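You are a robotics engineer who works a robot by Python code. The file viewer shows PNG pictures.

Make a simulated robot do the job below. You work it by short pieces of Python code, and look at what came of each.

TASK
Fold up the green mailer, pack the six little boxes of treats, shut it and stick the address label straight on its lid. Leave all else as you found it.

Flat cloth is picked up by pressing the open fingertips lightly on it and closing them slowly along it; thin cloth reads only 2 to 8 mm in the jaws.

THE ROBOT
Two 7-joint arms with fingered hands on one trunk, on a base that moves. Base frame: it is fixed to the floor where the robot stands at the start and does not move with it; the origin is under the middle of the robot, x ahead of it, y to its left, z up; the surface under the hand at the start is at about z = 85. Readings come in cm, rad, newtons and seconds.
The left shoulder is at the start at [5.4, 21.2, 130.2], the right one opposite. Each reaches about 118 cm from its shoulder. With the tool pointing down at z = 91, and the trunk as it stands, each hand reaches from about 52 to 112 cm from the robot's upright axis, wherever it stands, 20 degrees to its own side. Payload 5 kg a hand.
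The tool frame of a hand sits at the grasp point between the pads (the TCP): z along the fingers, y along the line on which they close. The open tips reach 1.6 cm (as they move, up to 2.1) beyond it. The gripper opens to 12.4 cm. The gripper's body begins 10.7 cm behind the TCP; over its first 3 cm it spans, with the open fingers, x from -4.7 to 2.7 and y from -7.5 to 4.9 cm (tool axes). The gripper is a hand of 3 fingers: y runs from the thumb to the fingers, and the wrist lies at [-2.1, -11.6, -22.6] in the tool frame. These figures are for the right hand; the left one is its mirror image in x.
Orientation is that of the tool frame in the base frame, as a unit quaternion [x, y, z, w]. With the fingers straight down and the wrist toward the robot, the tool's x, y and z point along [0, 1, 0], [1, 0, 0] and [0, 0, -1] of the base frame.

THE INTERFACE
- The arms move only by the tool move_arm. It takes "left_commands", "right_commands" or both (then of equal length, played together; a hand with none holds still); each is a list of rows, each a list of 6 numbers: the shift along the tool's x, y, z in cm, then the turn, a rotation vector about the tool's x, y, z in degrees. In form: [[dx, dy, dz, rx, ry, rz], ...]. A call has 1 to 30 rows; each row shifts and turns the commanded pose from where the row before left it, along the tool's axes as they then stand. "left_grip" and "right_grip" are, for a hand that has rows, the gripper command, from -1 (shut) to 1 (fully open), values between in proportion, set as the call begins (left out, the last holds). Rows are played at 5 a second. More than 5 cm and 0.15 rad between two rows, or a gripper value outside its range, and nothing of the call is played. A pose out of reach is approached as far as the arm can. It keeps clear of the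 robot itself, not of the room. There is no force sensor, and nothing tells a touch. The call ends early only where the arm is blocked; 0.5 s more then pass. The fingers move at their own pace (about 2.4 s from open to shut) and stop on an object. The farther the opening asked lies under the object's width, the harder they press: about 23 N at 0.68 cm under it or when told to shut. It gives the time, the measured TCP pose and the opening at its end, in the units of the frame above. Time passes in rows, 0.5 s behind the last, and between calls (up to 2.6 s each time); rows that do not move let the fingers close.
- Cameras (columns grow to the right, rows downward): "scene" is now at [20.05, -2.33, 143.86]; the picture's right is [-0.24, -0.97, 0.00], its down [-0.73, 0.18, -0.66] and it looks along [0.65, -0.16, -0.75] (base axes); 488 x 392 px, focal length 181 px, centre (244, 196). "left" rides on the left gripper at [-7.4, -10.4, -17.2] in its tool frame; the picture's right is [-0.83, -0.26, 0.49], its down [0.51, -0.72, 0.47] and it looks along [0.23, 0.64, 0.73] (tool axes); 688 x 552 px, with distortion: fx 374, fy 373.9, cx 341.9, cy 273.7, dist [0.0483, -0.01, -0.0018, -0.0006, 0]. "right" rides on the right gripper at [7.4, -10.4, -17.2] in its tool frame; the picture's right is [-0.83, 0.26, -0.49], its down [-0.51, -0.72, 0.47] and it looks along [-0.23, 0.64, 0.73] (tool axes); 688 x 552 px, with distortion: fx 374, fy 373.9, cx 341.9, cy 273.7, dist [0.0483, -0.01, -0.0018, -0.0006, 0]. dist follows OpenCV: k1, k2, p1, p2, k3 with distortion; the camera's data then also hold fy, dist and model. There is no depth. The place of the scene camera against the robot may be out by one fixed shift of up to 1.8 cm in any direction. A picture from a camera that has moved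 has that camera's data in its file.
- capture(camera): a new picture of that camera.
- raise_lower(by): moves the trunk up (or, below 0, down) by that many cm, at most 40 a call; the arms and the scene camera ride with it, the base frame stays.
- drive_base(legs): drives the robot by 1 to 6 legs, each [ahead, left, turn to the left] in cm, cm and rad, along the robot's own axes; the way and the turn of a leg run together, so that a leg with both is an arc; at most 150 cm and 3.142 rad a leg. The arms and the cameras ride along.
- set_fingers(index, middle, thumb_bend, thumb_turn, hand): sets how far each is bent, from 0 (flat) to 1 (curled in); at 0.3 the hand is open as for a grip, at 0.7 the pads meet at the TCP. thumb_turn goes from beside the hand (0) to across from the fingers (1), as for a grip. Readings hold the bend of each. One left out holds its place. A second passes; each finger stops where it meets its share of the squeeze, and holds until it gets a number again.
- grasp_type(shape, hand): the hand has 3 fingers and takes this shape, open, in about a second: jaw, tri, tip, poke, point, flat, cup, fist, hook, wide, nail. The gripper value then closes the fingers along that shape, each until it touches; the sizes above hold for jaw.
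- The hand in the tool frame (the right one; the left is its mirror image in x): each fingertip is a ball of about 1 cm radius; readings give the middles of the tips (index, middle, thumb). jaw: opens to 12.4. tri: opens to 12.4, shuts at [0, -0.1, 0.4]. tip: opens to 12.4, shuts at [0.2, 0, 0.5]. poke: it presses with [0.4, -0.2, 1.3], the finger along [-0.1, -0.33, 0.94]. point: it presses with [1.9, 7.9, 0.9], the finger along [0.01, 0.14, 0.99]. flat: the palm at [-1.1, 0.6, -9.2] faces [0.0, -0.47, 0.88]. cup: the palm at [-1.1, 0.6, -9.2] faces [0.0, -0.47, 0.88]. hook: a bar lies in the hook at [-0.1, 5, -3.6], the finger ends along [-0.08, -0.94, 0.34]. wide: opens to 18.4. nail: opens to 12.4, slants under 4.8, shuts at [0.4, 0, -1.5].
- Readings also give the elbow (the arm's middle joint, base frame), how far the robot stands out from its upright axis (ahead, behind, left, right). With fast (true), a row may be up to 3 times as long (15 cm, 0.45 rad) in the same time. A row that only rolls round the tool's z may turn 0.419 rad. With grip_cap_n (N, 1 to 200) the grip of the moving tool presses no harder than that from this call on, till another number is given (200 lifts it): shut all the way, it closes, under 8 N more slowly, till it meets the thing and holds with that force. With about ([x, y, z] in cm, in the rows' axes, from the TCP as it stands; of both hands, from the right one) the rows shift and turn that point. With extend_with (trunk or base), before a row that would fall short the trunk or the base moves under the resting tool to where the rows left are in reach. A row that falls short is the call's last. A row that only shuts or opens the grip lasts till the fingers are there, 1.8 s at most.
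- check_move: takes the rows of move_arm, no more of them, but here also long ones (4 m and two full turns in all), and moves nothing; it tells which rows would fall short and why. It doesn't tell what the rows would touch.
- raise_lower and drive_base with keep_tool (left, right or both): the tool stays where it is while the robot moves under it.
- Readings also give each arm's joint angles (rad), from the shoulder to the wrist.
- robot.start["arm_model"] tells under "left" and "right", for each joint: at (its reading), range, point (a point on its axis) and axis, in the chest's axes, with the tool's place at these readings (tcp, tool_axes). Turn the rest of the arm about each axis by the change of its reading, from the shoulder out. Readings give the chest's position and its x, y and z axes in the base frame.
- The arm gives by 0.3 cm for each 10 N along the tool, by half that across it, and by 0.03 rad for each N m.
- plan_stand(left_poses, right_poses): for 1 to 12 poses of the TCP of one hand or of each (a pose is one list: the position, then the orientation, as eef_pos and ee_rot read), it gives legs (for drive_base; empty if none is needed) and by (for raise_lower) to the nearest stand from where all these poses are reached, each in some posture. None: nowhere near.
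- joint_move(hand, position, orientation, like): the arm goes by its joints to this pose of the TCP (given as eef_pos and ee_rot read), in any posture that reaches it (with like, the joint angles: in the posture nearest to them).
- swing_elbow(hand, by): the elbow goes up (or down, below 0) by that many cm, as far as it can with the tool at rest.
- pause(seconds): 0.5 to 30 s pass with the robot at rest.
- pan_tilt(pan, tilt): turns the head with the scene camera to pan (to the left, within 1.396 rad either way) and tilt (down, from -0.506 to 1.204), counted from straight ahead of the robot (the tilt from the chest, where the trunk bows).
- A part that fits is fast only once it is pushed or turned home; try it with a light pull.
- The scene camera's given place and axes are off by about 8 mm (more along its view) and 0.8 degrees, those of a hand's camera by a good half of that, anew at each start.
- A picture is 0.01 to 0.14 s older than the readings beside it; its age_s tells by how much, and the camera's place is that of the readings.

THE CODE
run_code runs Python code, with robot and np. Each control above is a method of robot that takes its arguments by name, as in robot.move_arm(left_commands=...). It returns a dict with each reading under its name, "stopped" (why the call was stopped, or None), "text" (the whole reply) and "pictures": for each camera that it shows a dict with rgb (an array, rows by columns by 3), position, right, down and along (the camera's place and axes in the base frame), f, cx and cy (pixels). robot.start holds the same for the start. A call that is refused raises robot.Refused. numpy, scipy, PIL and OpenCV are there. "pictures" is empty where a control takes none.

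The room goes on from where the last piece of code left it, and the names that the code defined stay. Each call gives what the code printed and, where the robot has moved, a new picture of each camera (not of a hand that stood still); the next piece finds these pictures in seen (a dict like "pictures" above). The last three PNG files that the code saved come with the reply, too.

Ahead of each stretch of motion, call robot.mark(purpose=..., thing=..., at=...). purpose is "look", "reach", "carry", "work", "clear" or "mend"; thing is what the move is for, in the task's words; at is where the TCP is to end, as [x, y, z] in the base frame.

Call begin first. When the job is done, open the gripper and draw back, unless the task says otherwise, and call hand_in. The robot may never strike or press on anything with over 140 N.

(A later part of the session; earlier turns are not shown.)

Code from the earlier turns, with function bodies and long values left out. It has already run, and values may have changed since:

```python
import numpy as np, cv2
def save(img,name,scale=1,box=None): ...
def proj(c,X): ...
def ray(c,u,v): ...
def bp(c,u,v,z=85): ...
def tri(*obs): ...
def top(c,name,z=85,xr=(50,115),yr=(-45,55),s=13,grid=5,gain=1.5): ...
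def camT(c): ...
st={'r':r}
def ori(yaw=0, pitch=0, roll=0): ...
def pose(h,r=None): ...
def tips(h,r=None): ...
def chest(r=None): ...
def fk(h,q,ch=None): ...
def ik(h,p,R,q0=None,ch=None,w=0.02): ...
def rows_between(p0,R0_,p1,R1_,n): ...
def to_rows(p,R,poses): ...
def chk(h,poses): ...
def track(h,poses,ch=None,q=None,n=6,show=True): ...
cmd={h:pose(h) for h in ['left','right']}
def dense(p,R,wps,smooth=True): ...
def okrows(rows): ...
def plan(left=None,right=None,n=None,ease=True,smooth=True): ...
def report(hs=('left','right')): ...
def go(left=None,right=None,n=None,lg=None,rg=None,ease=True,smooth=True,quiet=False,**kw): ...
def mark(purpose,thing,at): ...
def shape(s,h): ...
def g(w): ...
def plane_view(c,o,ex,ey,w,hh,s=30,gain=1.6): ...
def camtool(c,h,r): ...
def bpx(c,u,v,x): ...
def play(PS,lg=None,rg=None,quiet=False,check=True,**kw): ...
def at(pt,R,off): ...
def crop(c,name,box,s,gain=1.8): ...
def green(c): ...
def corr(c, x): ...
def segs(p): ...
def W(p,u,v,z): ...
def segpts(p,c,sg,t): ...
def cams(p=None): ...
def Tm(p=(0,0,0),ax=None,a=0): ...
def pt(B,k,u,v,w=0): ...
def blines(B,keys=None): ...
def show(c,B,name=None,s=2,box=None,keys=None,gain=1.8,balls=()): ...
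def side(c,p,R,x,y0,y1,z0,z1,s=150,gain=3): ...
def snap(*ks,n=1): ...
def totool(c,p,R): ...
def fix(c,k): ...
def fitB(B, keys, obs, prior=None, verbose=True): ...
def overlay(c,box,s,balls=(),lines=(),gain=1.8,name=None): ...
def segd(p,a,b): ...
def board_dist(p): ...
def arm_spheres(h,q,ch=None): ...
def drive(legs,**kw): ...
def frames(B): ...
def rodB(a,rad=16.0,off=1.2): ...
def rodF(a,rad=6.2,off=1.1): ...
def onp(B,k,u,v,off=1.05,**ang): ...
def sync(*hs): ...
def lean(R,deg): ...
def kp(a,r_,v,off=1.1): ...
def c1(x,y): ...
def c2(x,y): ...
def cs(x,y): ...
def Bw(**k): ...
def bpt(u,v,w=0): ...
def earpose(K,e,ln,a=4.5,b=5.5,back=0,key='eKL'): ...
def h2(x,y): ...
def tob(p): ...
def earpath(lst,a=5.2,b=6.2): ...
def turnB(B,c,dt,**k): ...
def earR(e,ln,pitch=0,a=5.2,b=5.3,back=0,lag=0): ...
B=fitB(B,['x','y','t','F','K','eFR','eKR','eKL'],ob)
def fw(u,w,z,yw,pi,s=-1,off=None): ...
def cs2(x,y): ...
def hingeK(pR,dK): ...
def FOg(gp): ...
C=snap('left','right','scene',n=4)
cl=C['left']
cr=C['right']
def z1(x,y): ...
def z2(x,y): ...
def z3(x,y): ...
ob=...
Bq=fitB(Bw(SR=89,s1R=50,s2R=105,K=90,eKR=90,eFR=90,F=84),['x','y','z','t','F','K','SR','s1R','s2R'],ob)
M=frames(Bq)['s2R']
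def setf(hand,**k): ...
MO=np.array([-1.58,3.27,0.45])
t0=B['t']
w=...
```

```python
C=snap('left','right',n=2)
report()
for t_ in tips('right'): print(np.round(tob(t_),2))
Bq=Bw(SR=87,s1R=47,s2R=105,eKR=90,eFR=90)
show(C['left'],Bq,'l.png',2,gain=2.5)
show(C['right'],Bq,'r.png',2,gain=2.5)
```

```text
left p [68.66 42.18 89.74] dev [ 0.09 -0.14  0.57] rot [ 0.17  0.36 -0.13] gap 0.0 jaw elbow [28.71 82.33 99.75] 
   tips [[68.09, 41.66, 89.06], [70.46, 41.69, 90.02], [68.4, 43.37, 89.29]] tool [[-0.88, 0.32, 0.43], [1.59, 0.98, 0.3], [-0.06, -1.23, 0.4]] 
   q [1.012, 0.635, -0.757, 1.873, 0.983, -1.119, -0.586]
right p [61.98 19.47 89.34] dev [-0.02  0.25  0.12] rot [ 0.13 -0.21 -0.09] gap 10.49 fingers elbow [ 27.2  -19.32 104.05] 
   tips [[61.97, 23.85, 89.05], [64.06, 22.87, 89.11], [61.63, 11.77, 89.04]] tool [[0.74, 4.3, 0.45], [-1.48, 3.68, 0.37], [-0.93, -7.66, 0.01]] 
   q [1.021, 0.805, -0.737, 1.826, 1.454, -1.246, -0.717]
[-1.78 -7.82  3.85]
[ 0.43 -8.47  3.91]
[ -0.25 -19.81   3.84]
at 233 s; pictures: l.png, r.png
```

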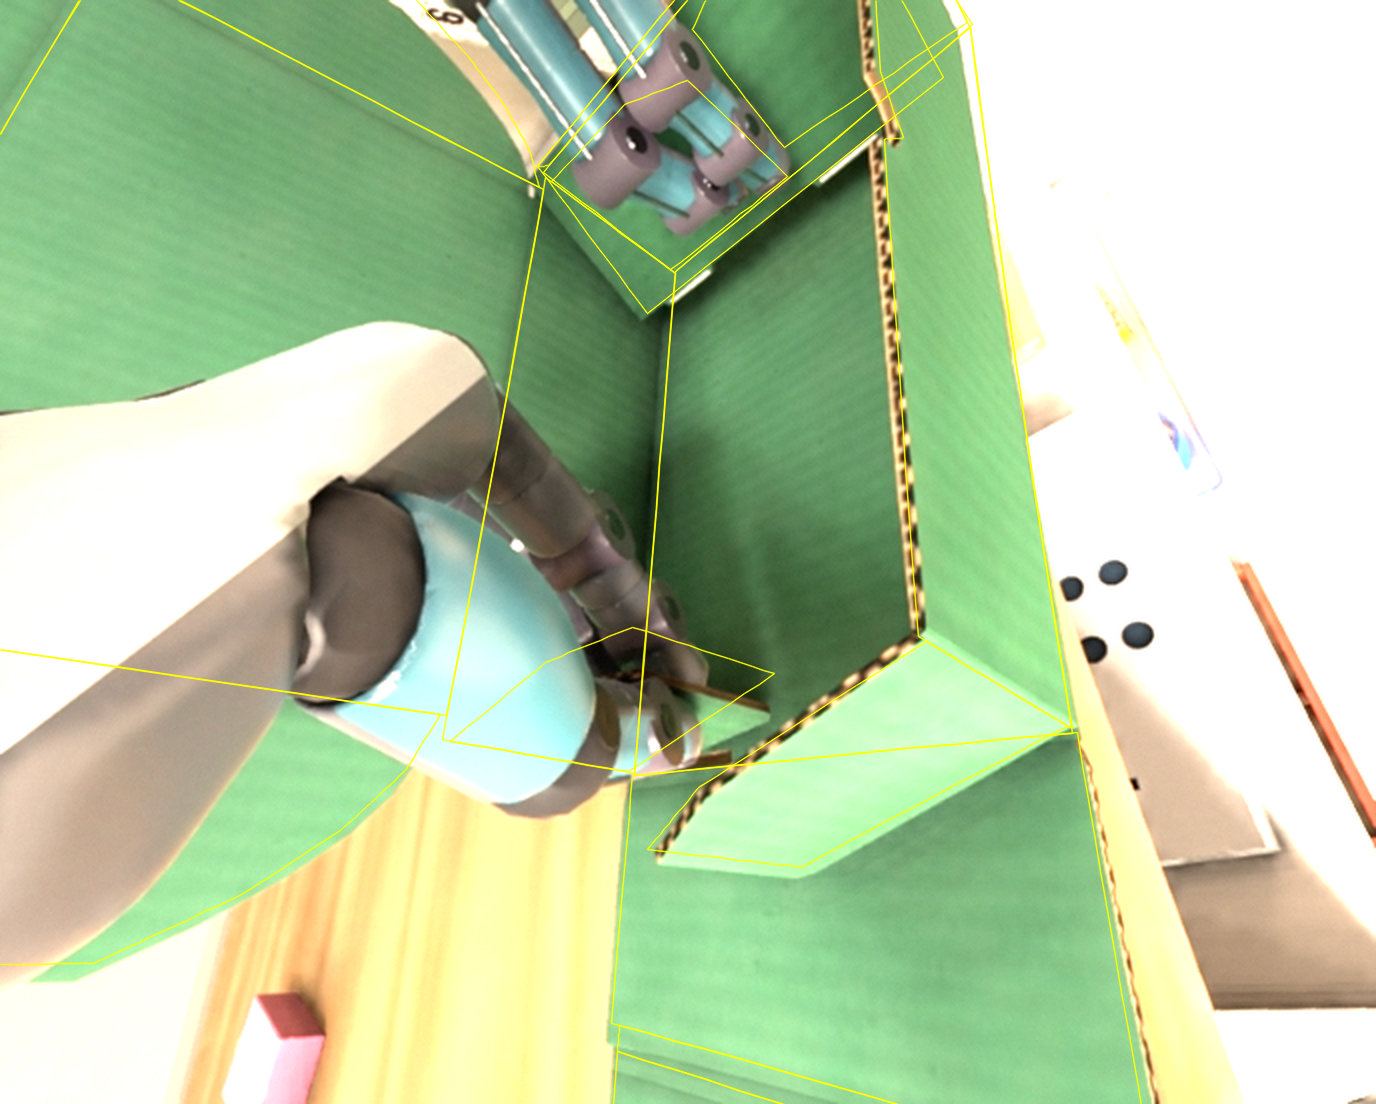

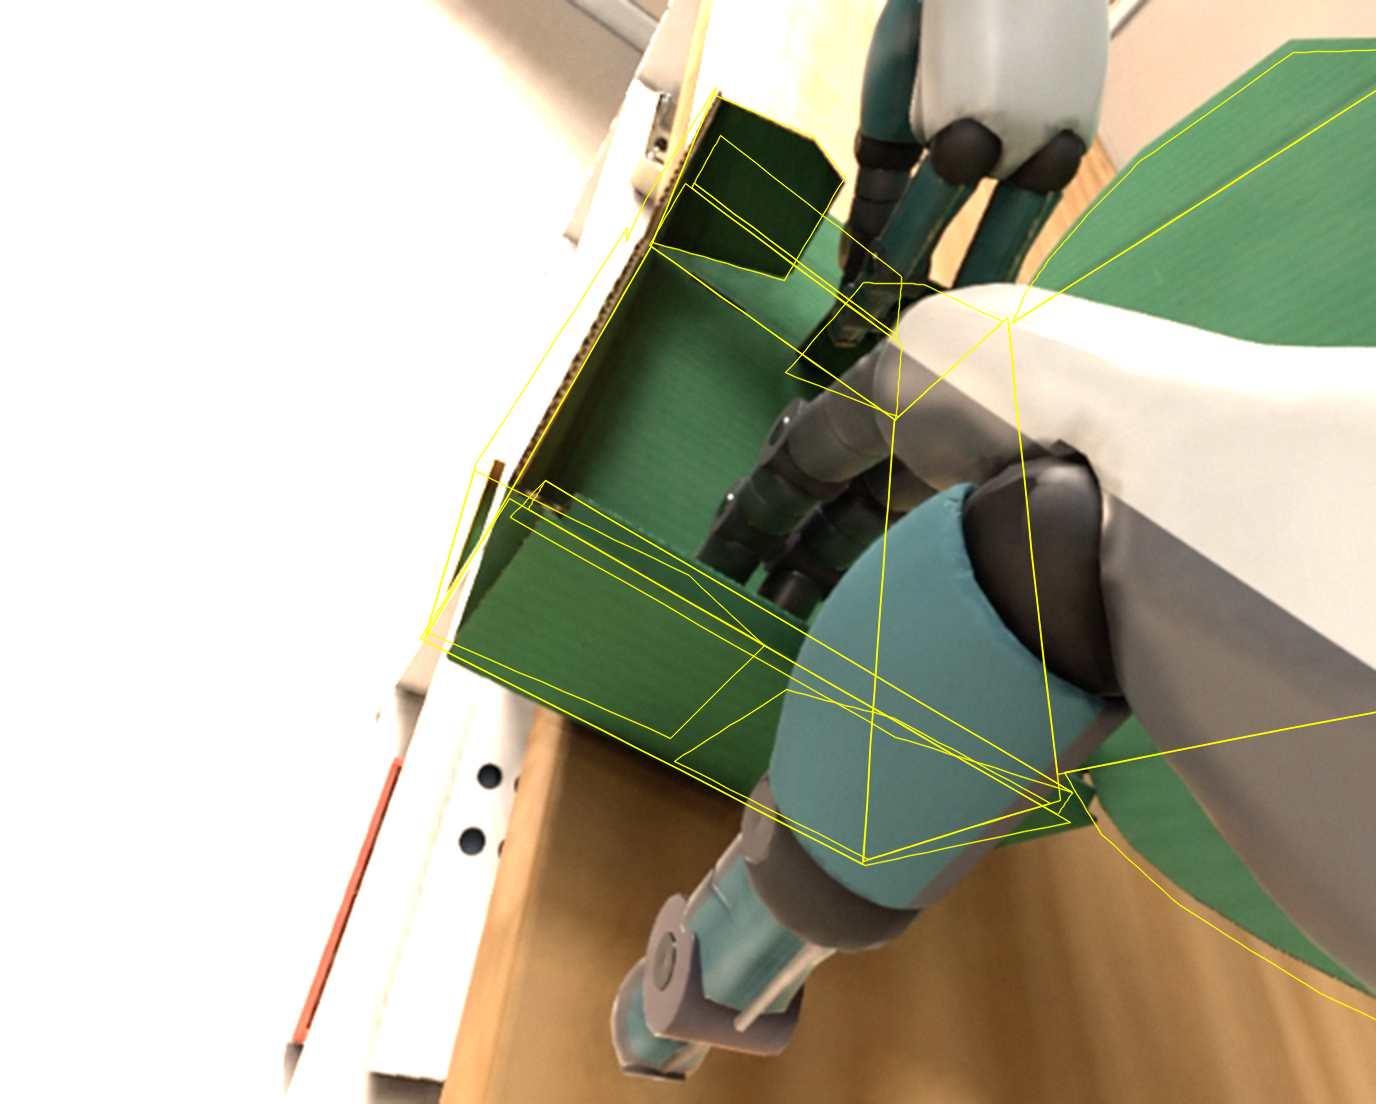

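```python
B.update(x=65.2,y=31.35,t=-7.3); t0=B['t']
MO=np.array([-1.48,3.68,0.37])
w=[at(bpt(-0.3,-8.6,4.3),ori(72+t0,-2,0),MO),at(bpt(-0.4,-8.8,5.0),ori(48+t0,-8,0),MO),at(bpt(-0.5,-8.9,5.2),ori(20+t0,-9,0),MO)]
go(right=w,n=12)
C=snap('left','right',n=2)
for t_ in tips('right'): print(np.round(tob(t_),2))
Bq=Bw(SR=87,s1R=47,s2R=95,eKR=90,eFR=90)
show(C['left'],Bq,'l.png',2,gain=2.5)
show(C['right'],Bq,'r.png',2,gain=2.5)
```

```text
rows 12
right p [59.69 23.4  91.26] dev [-0.07  0.16 -0.08] rot [ 0.42 -0.21  0.08] gap 11.16 fingers elbow [ 28.4  -14.81 100.58] 
   tips [[63.6, 25.06, 90.17], [63.27, 22.68, 90.46], [52.04, 20.63, 92.78]] tool [[0.74, 4.3, 0.45], [-1.5, 3.42, 0.28], [-1.0, -8.21, -0.29]] 
   q [0.998, 0.682, -0.778, 2.108, 0.649, -1.597, 0.74]
[-0.79 -6.45  4.97]
[-0.81 -8.84  5.26]
[-11.69 -12.3    7.58]
at 236 s; pictures: scene, right, l.png, r.png
```

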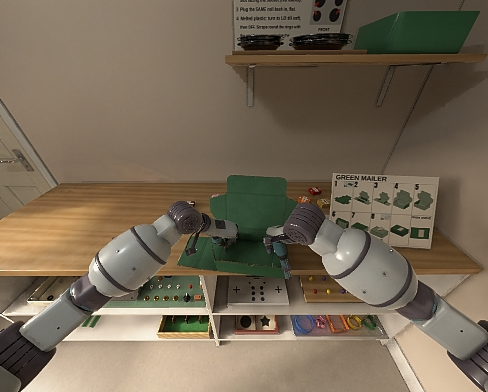

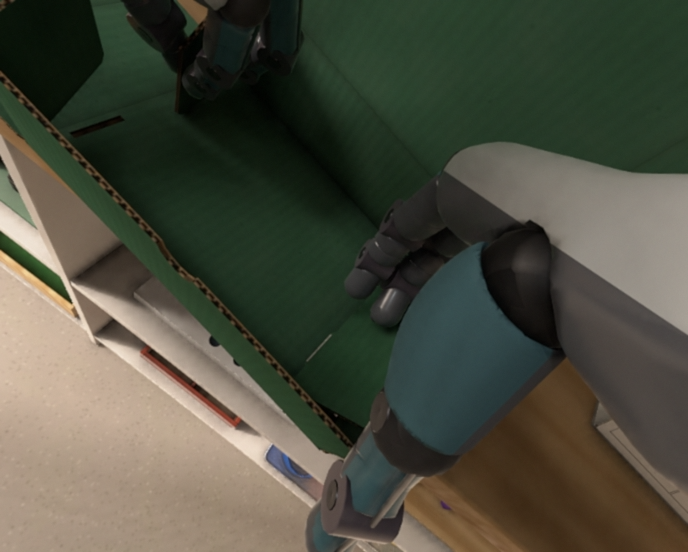

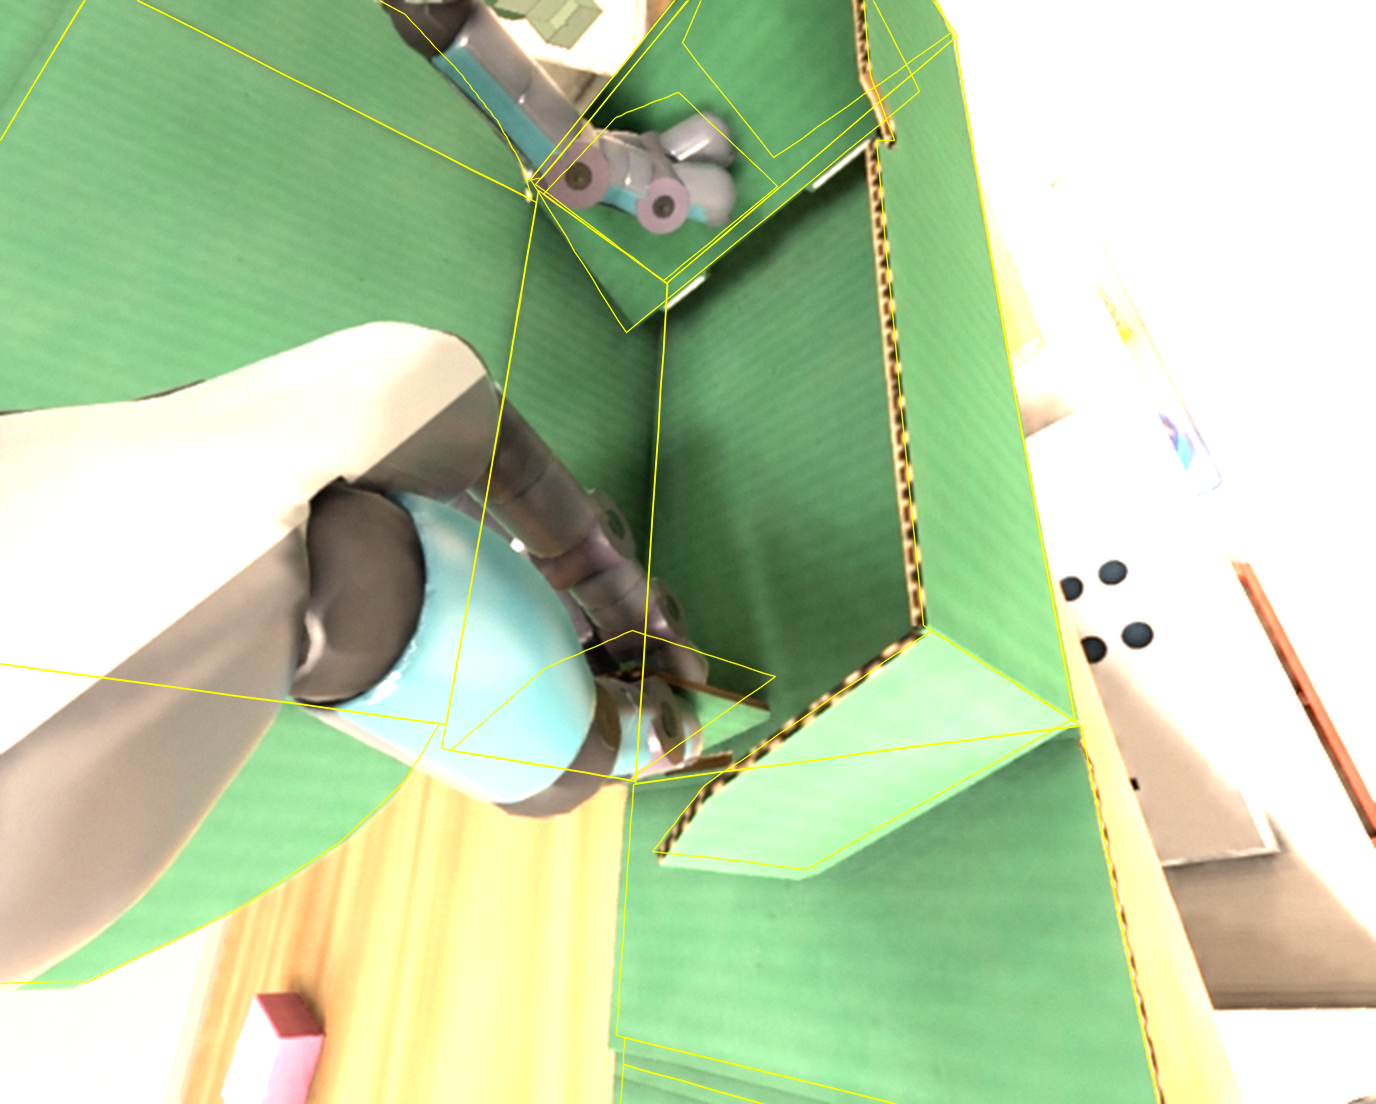

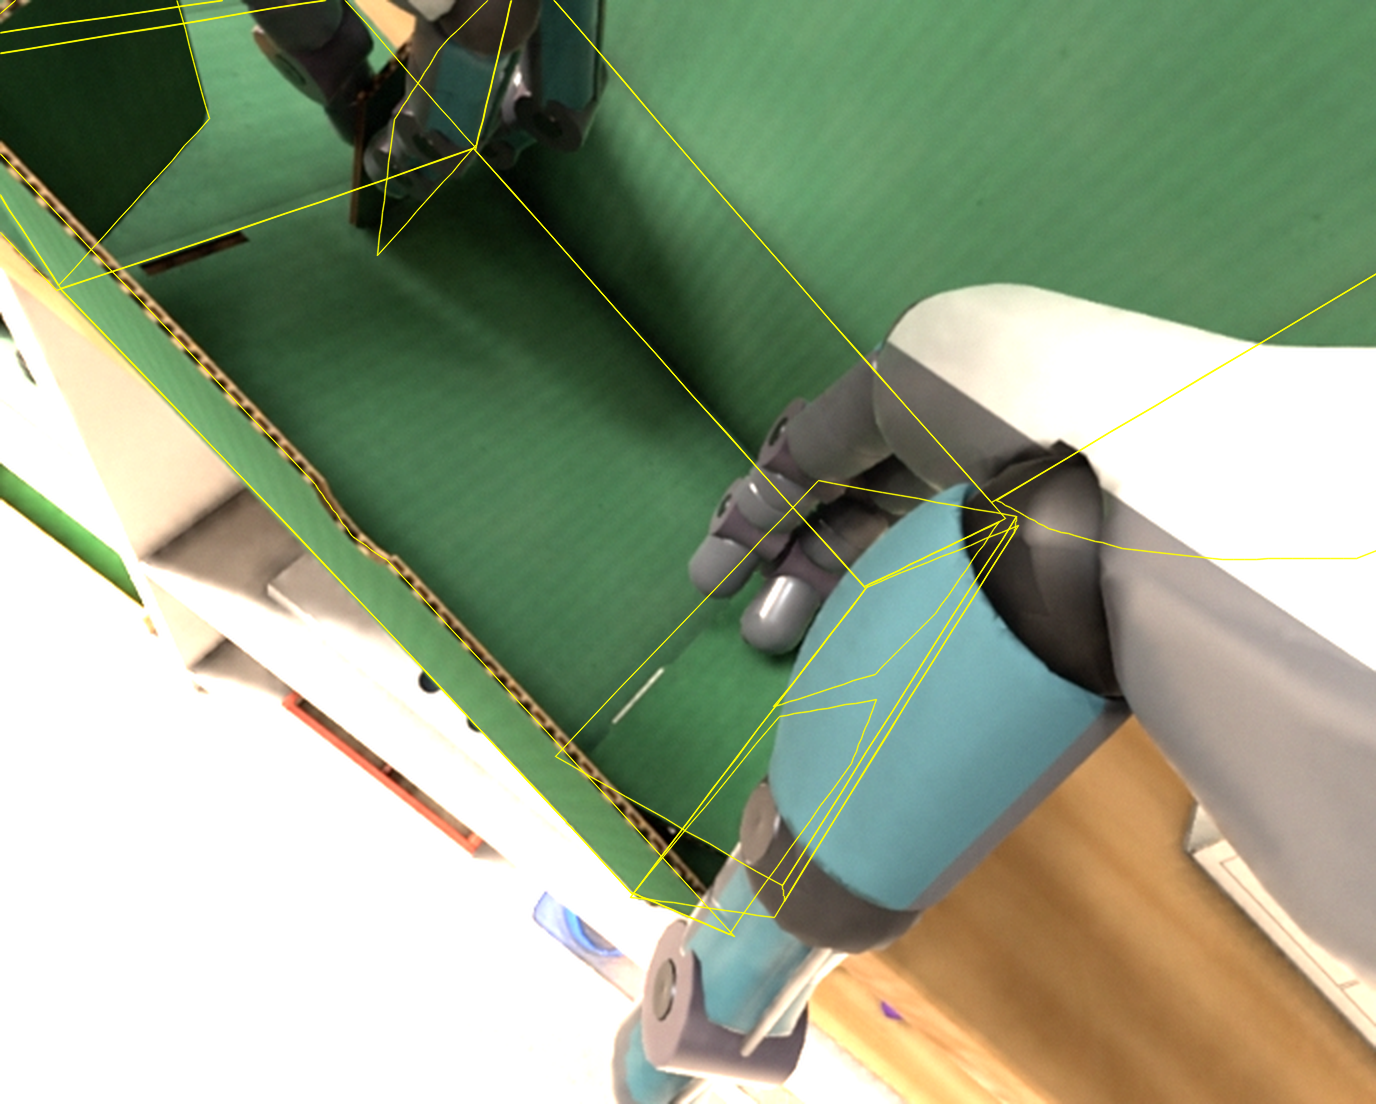

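```python
print(st['r']['right_bend'])
setf('right',thumb_bend=0.46)
C=snap('left','right',n=2)
for t_ in tips('right'): print(np.round(tob(t_),2))
Bq=Bw(SR=87,s1R=47,s2R=100,eKR=90,eFR=90,F=90)
show(C['left'],Bq,'l.png',2,gain=2.5)
show(C['right'],Bq,'r.png',2,gain=2.5)
report(['right'])
```

```text
[0.49, 0.55, 0.19, 1.0]
right None [0.49, 0.56, 0.51, 1.0] [[0.74, 4.3, 0.45], [-1.48, 3.27, 0.29], [0.06, -3.36, 0.03]]
[-0.79 -6.47  4.98]
[-0.95 -8.9   5.28]
[-7.59 -9.71  6.55]
right p [59.69 23.37 91.27] dev [-0.07  0.13 -0.07] rot [ 0.28 -0.25  0.25] gap 6.12 fingers elbow [ 28.4  -14.81 100.58] 
   tips [[63.6, 25.03, 90.18], [63.13, 22.65, 90.48], [56.43, 22.68, 91.75]] tool [[0.74, 4.3, 0.45], [-1.48, 3.27, 0.29], [0.06, -3.36, 0.03]] 
   q [1.0, 0.684, -0.778, 2.108, 0.649, -1.597, 0.737]
at 237 s; pictures: scene, right, l.png, r.png
```

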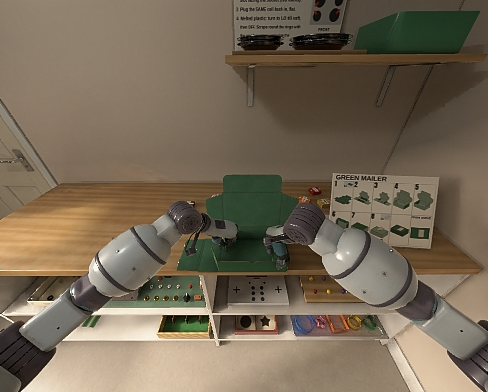

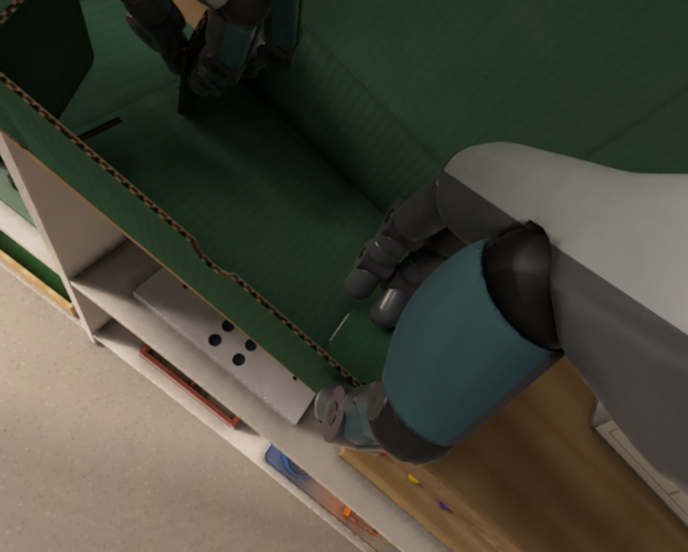

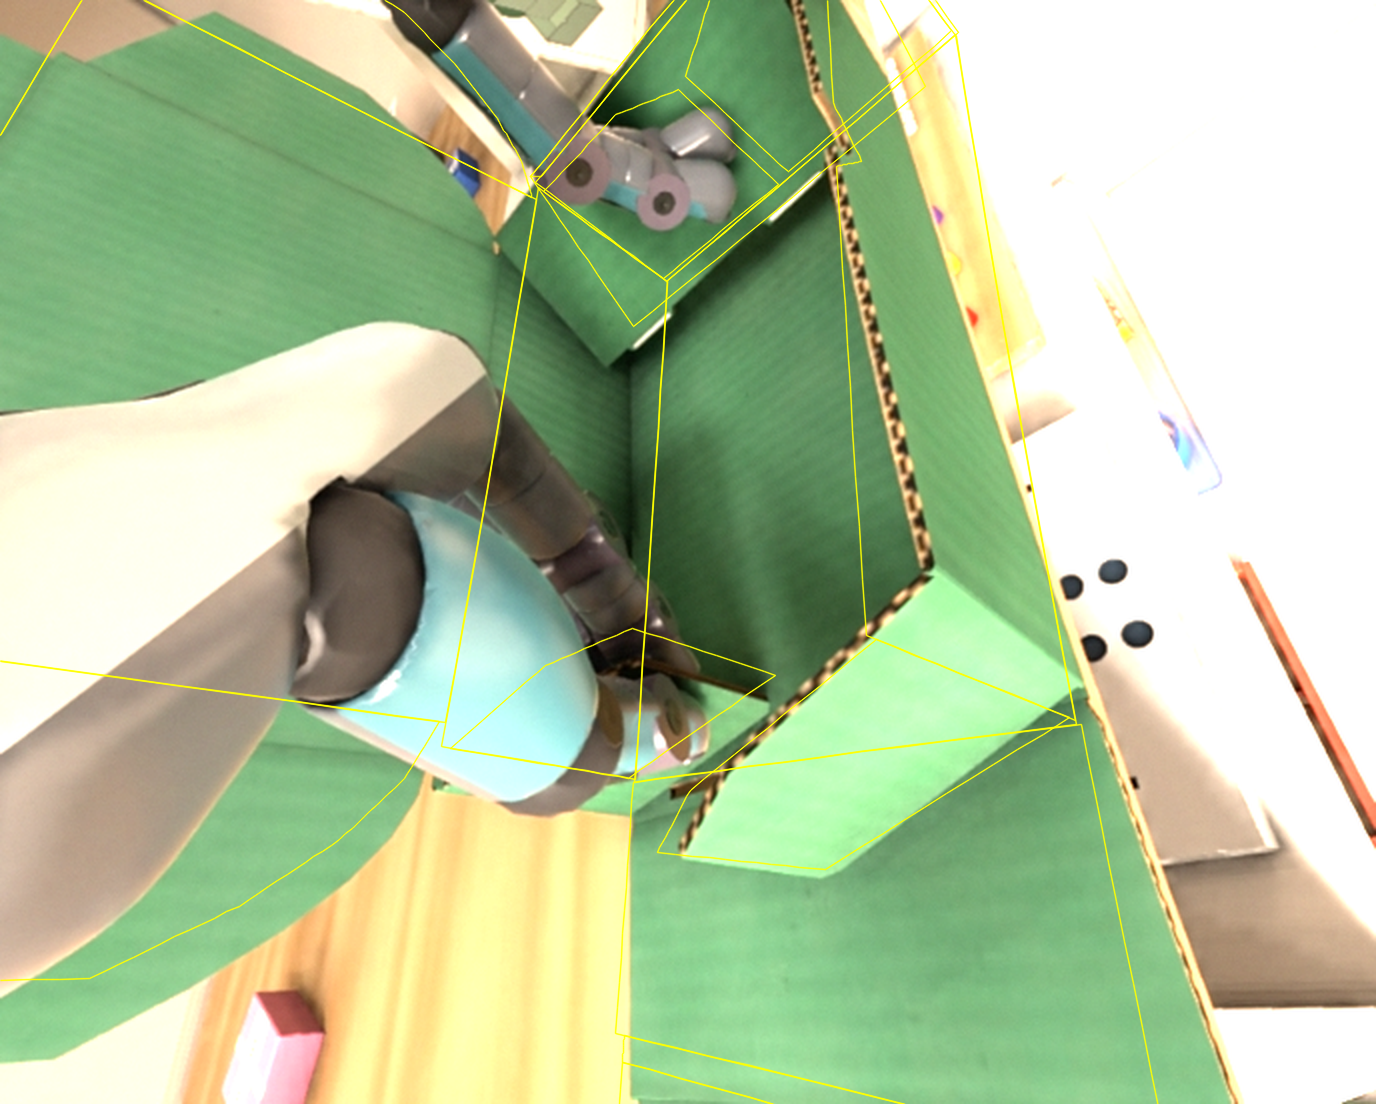

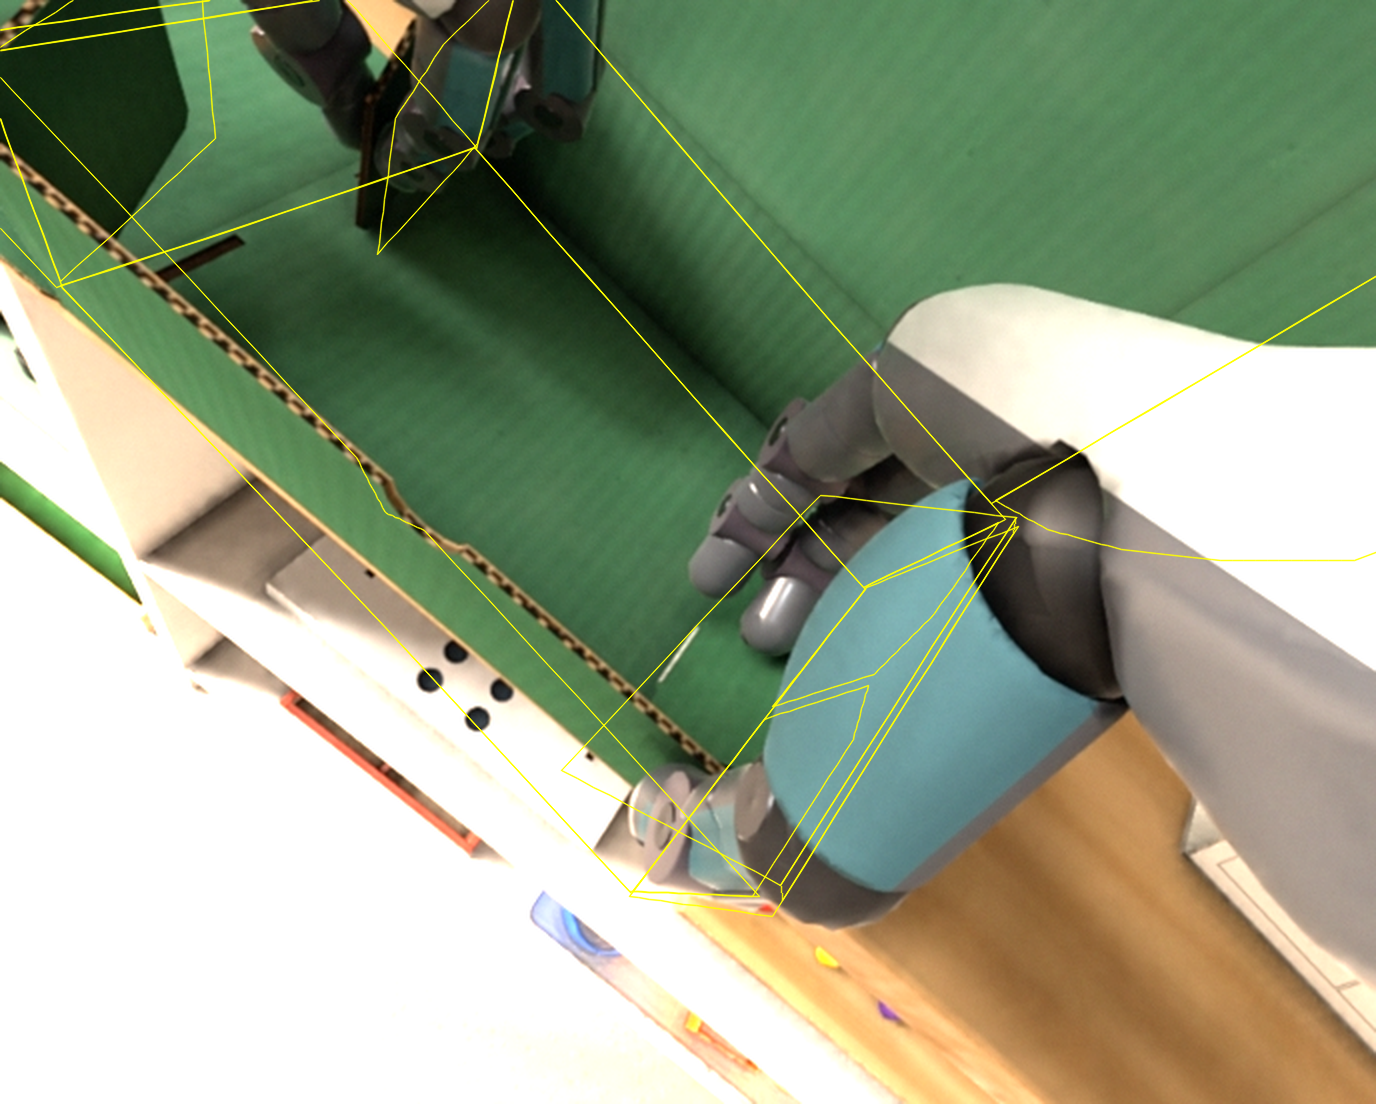

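```python
cl=C['left'];cr=C['right']
ob=[(cl,'s2R',7.65,-7.75,*h2(610,365)),(cl,'Lid',0,-11.75,*h2(496,250)),(cl,'F',-7.84,12.5,*h2(930,570)),(cl,'base',-8.1,12.6,*h2(1083,690)),(cl,'eFL',-6.3,7.75,*h2(683,853)),(cl,'SL',8.2,7.9,*h2(630,1100)),(cl,'K',7.85,12.5,*h2(433,790)),(cl,'eKL',0.6,7.75,*h2(767,697)),(cl,'Lid',15.85,-11.75,*h2(63,55)),
(cr,'eFL',-0.6,7.75,*h2(188,115)),(cr,'eKL',0.6,7.75,*h2(360,225)),(cr,'base',-2.8,12.1,*h2(241,241)),(cr,'F',-7.0,0,*h2(428,528))]
B=fitB(Bw(SR=87,s1R=47,s2R=100,eKR=90,eFR=90,t=-1,x=66),['x','y','t','F','K','Lid','eKL','eFL','s2R'],ob)
for t_ in tips('right'): print(np.round(tob(t_),2))
for t_ in tips('left'): print(np.round(tob(t_),2))
t0=B['t']; Rw_=ori(t0,0,-65)
WT=np.array([0,0,-1.9])
pL,RL=cmd['left']
lw=[(pL+np.array([-0.5,1.0,5.5]),RL),(bpt(-0.5,20,12.5),ori(t0-35,0,-25)),at(bpt(0,24,11),Rw_,WT),at(bpt(0,17,7.3),Rw_,WT),at(bpt(0,10.6,4.3),Rw_,WT)]
print(track('left',lw)); print(chk('left',lw))
```

```text
{'x': 66.54, 'y': 31.56, 't': 0.04, 'F': 82.74, 'K': 88.74, 'Lid': -6.51, 'eKL': 106.27, 'eFL': 65.6, 's2R': 105.38} res [ 0.6  0.6  1.   6.6 -1.1 -0.7 -0.9 -0.  -4.3 -1.   4.8 -5.2  0.5  0.6 -0.  -0.2  1.2 -0.  -2.  -1.7 -0.5  0.5 -2.   2.4 -1.4 -2.4]
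[-2.94 -6.52  4.98]
[-3.42 -8.91  5.28]
[-10.11  -8.87   6.55]
[1.9  9.97 3.84]
[ 3.96 10.56  4.93]
[ 1.7  11.71  3.96]
left [68.07 43.33 94.67] err 0.00 q [ 1.06  0.66 -0.73  1.93  1.02 -1.18 -0.55] elbow [ 29.48  83.41 101.71] wrist [ 59.3   53.95 116.06]
left [66.02 51.56 97.7 ] err 0.00 q [ 0.98  0.73 -0.48  1.8   1.35 -1.32  0.11] elbow [ 26.08  86.48 101.89] wrist [ 63.1   67.59 117.24]
left [66.52 53.84 95.4 ] err 0.00 q [ 0.54  0.64 -0.14  1.82  1.47 -0.88  0.5 ] elbow [12.72 83.98 92.8 ] wrist [ 54.93  75.17 102.99]
left [66.52 46.84 91.7 ] err 0.00 q [ 0.54  0.55 -0.23  1.83  1.34 -0.82  0.54] elbow [13.23 80.15 90.31] wrist [54.93 68.17 99.29]
left [66.53 40.44 88.7 ] err 0.00 q [ 0.55  0.46 -0.3   1.81  1.21 -0.77  0.57] elbow [13.81 76.16 88.25] wrist [54.94 61.77 96.29]
[ 0.55  0.46 -0.3   1.81  1.21 -0.77  0.57]
every row is in reach
left fingertips at the last pose, as now bent (base frame): [[75.9, 17.6, 88.7], [76.4, 18.8, 86.8], [74.4, 18.4, 88.5]]
at 237 s; pictures: scene
```

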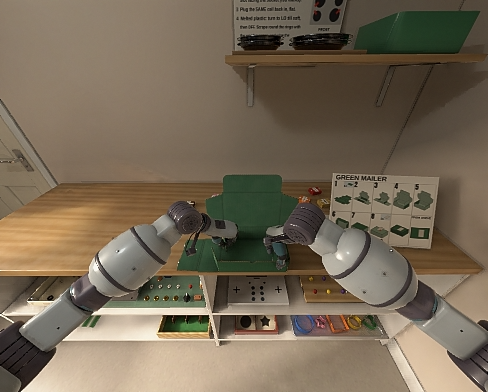

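```python
mark('reach','front and back walls of the mailer: clamp them upright',lw[-1][0])
go(left=[(pL+np.array([0,0.1,0.3]),RL)],n=3,lg=g(4))
go(left=lw[:3],n=16)
shape('wide','left')
report()
C=snap('left','right','scene',n=2)
Bq=Bw(K=82,eKL=75)
show(C['left'],Bq,'l.png',2,gain=2)
show(C['right'],Bq,'r.png',2,gain=2.5)
```

```text
rows 3
left p [68.61 42.33 89.59] dev [ 0.04 -0.1   0.12] rot [-0.1   0.28  0.17] gap 4.14 jaw elbow [28.31 82.36 99.94] 
   tips [[68.82, 39.32, 89.02], [70.93, 39.93, 89.87], [67.86, 45.29, 89.17]] tool [[-0.84, 2.91, 0.46], [1.52, 2.96, 0.38], [0.01, -3.07, 0.29]] 
   q [1.011, 0.637, -0.756, 1.874, 0.979, -1.119, -0.581]
rows 17
left p [66.44 53.74 95.73] dev [-0.08 -0.09  0.33] rot [0.16 0.19 0.09] gap 4.14 jaw elbow [13.04 84.13 93.07] 
   tips [[69.35, 52.98, 96.29], [69.39, 54.05, 94.18], [63.37, 53.48, 95.61]] tool [[-0.84, 2.91, 0.46], [1.52, 2.96, 0.38], [0.01, -3.07, 0.29]] 
   q [0.545, 0.653, -0.14, 1.829, 1.471, -0.881, 0.51]
left p [66.45 53.76 95.68] dev [-0.07 -0.08  0.28] rot [ 0.45  0.21 -0.08] gap 17.62 wide elbow [13.04 84.13 93.07] 
   tips [[76.13, 54.84, 97.04], [76.3, 55.88, 94.94], [56.41, 55.38, 96.32]] tool [[-0.79, 9.68, -1.58], [1.55, 9.86, -1.62], [0.15, -10.04, -1.72]] 
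   q [0.546, 0.653, -0.14, 1.829, 1.47, -0.881, 0.508]
right p [59.72 23.39 91.26] dev [-0.04  0.15 -0.08] rot [ 0.23 -0.26 -0.4 ] gap 7.65 fingers elbow [ 28.46 -14.61 100.73] 
   tips [[63.65, 25.01, 90.17], [63.13, 22.58, 90.59], [55.1, 21.98, 91.66]] tool [[0.74, 4.3, 0.45], [-1.52, 3.22, 0.18], [-0.39, -4.82, 0.33]] 
   q [1.0, 0.681, -0.78, 2.108, 0.644, -1.602, 0.745]
at 244 s; pictures: scene, right, left, l.png, r.png
```

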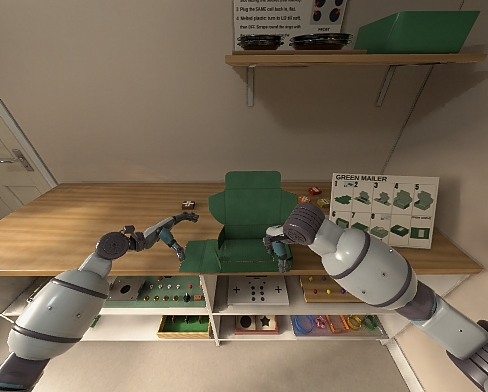

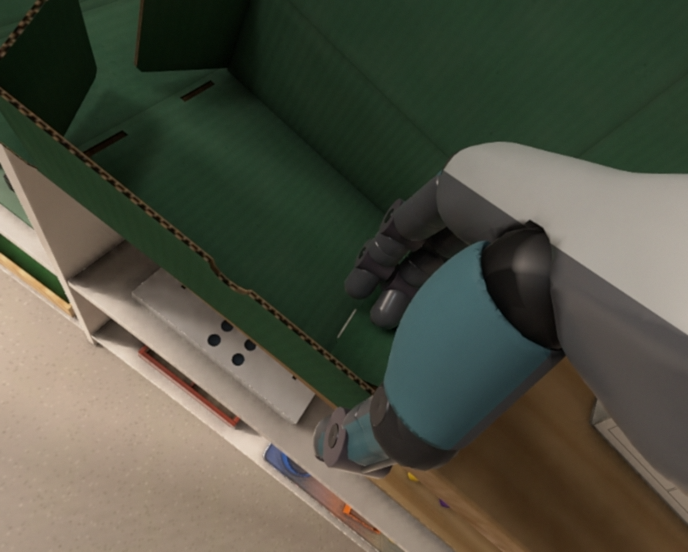

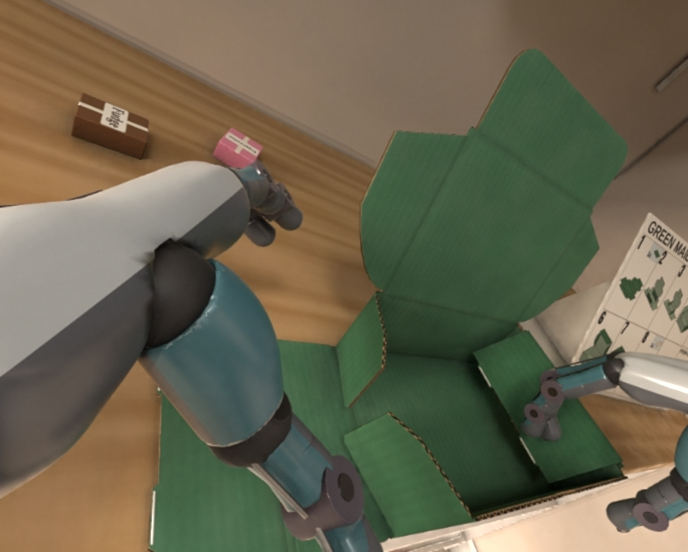

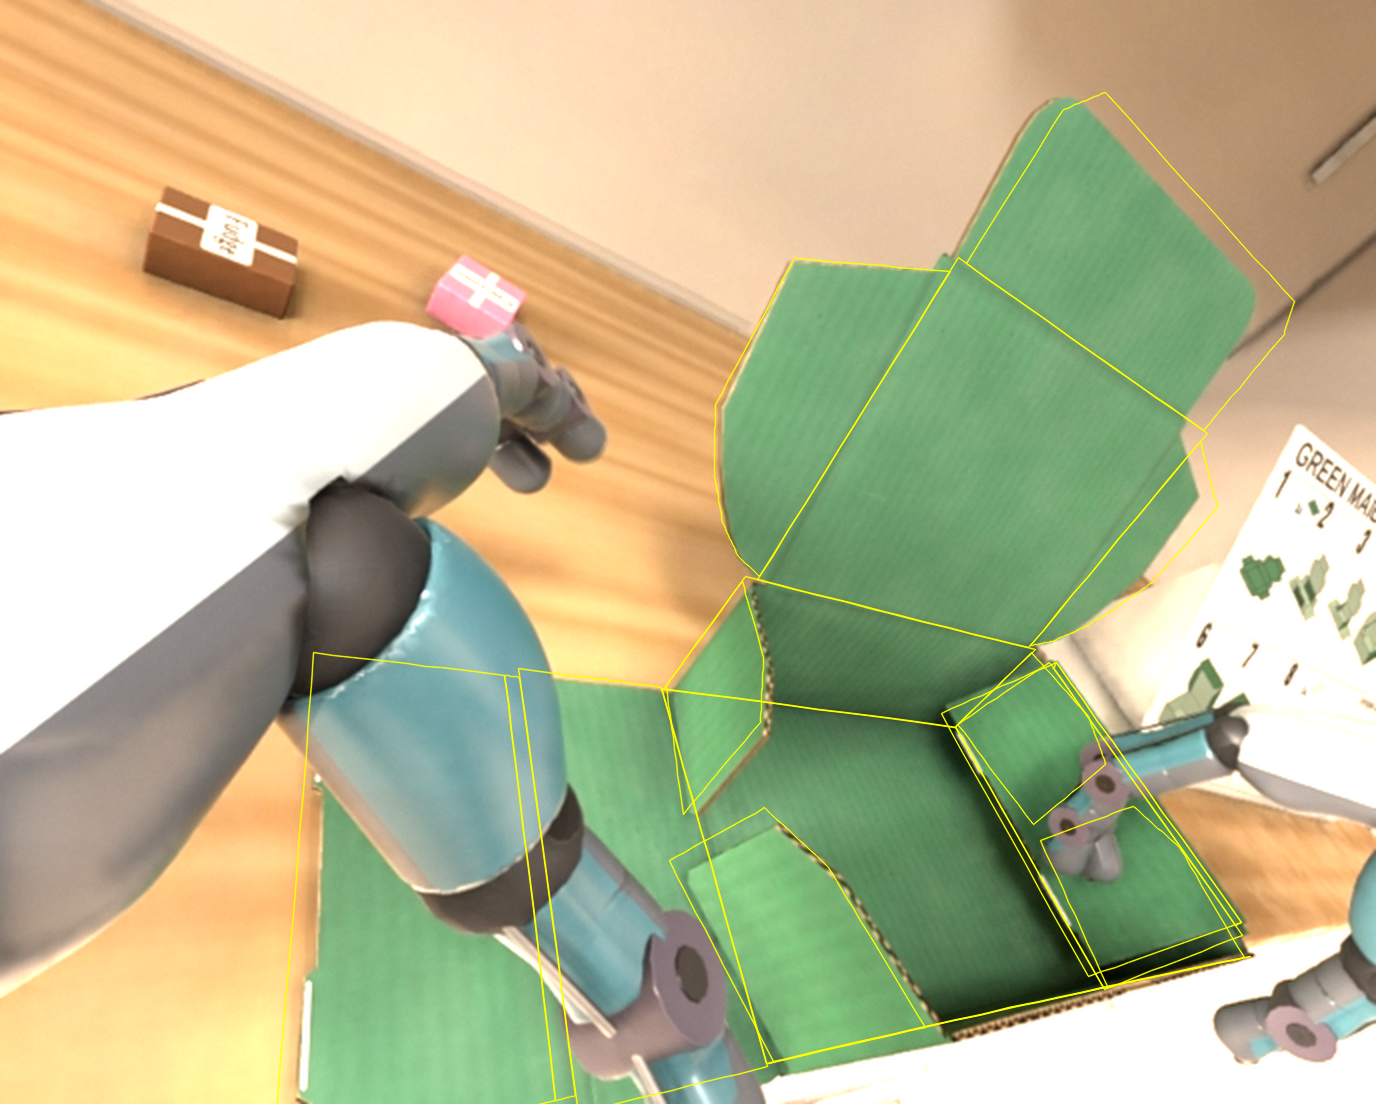

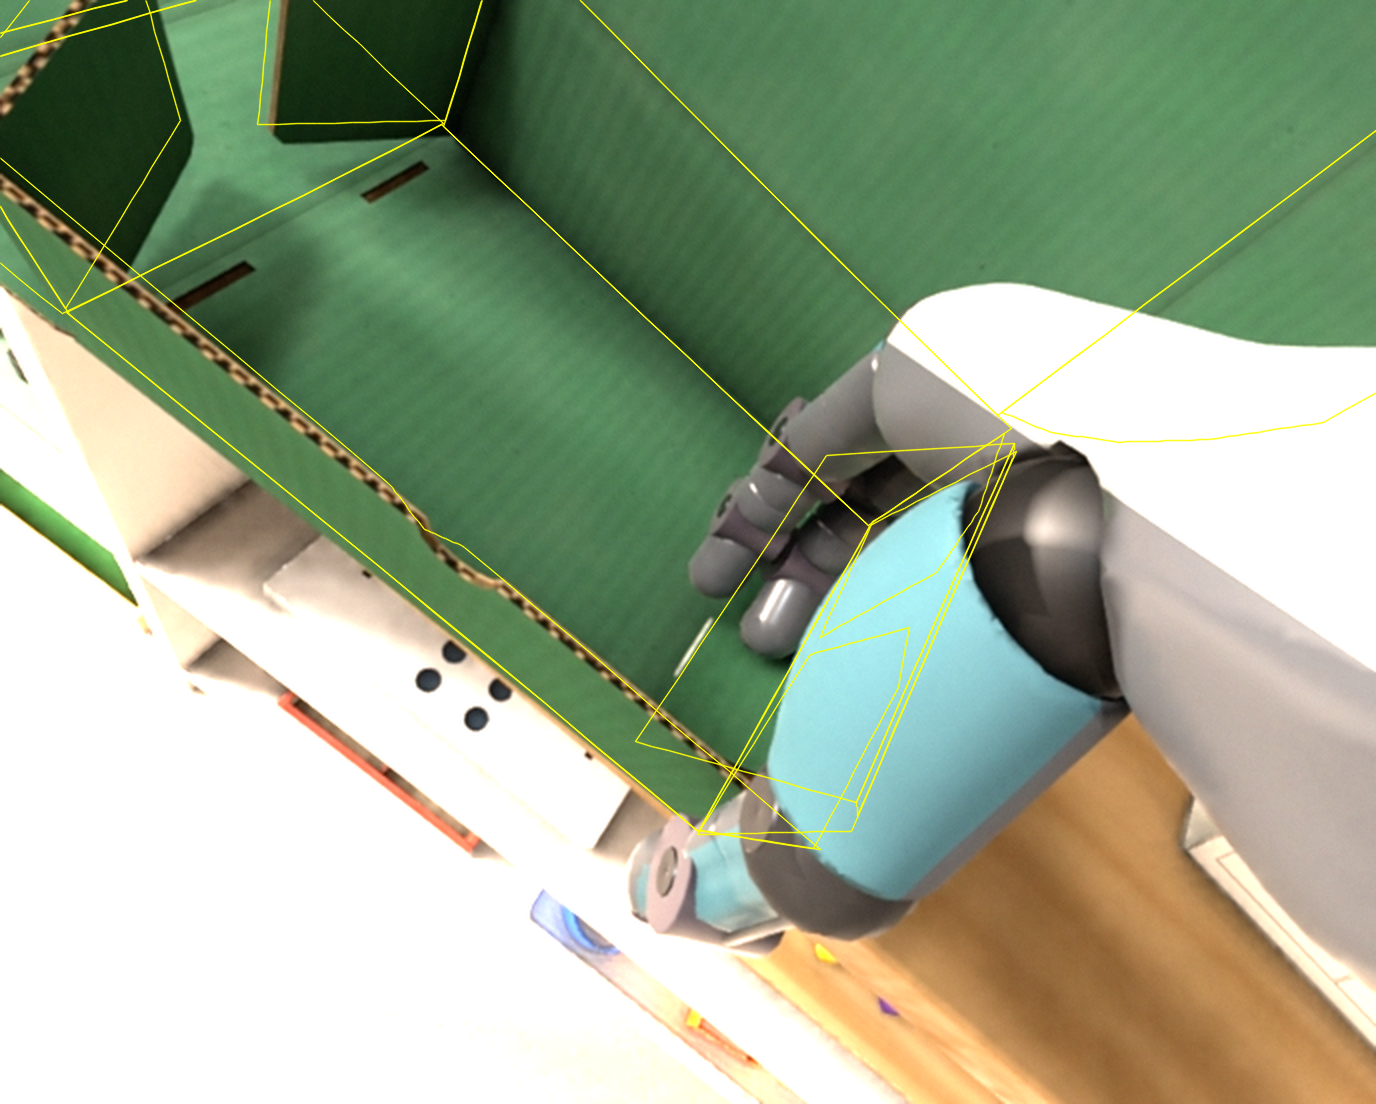

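```python
cl=C['left'];cr=C['right']
ob=[(cl,'base',8.1,12.6,*h2(672,690)),(cl,'K',7.85,12.5,*h2(752,583)),(cl,'eKL',6.3,7.75,*h2(768,735)),(cl,'eFL',-6.3,7.75,*h2(780,826)),(cl,'F',-7.84,12.5,*h2(945,1037)),(cl,'F',-7.84,-12.5,*h2(1250,957)),(cl,'base',-8.1,12.6,*h2(775,1074)),(cl,'Lid',15.85,11.75,*h2(942,255)),(cl,'fL',12.8,6.84,*h2(792,260)),(cl,'s2R',7.65,-7.75,*h2(946,708)),
(cr,'base',4.3,12.1,*h2(395,182)),(cr,'base',8.1,12.6,*h2(452,135)),(cr,'eKL',0.6,7.75,*h2(272,135)),(cr,'F',-7.0,0,*h2(458,568))]
B=fitB(Bw(K=82,eKL=76),['x','y','t','F','K','Lid','eKL','eFL','s2R'],ob)
t0=B['t']; Rw_=ori(t0,0,-66); WT=np.array([0,-0.05,-1.8])
lw=[at(bpt(0.05,19,6.8),Rw_,WT),at(bpt(0.05,15,4.3),Rw_,WT)]
go(left=lw,n=7,lg=1)
C=snap('left','right',n=2)
show(C['left'],B,'l.png',2,gain=2)
show(C['right'],B,'r.png',2,gain=2.5)
for t_ in tips('left'): print(np.round(tob(t_),2))
```

```text
{'x': 66.73, 'y': 30.85, 't': 1.21, 'F': 80.23, 'K': 83.72, 'Lid': -13.85, 'eKL': 73.82, 'eFL': 60.79, 's2R': 102.73} res [-0.7  0.5  2.4  0.2  0.9 -1.3 -0.1 -0.1  5.3  0.   2.5 -2.1  4.7 -6.2  0.3  1.2 -1.2  0.8 -1.2  0.3  1.3 -0.5 -0.5  0.2 -1.2  0.4 -3.6 -6.4]
rows 7
left p [66.57 44.19 89.01] dev [ 0.02 -0.02  0.24] rot [ 0.09  0.33 -0.  ] gap 18.38 wide elbow [12.51 78.13 89.26] 
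   tips [[76.63, 45.77, 90.47], [76.79, 46.64, 88.19], [56.18, 45.71, 89.85]] tool [[-0.83, 10.09, -1.87], [1.61, 10.28, -1.73], [0.0, -10.36, -1.91]] 
   q [0.527, 0.51, -0.262, 1.805, 1.297, -0.764, 0.536]
[10.22 14.71  5.27]
[10.4  15.57  2.99]
[-10.23  15.08   4.65]
at 246 s; pictures: scene, left, l.png, r.png
```

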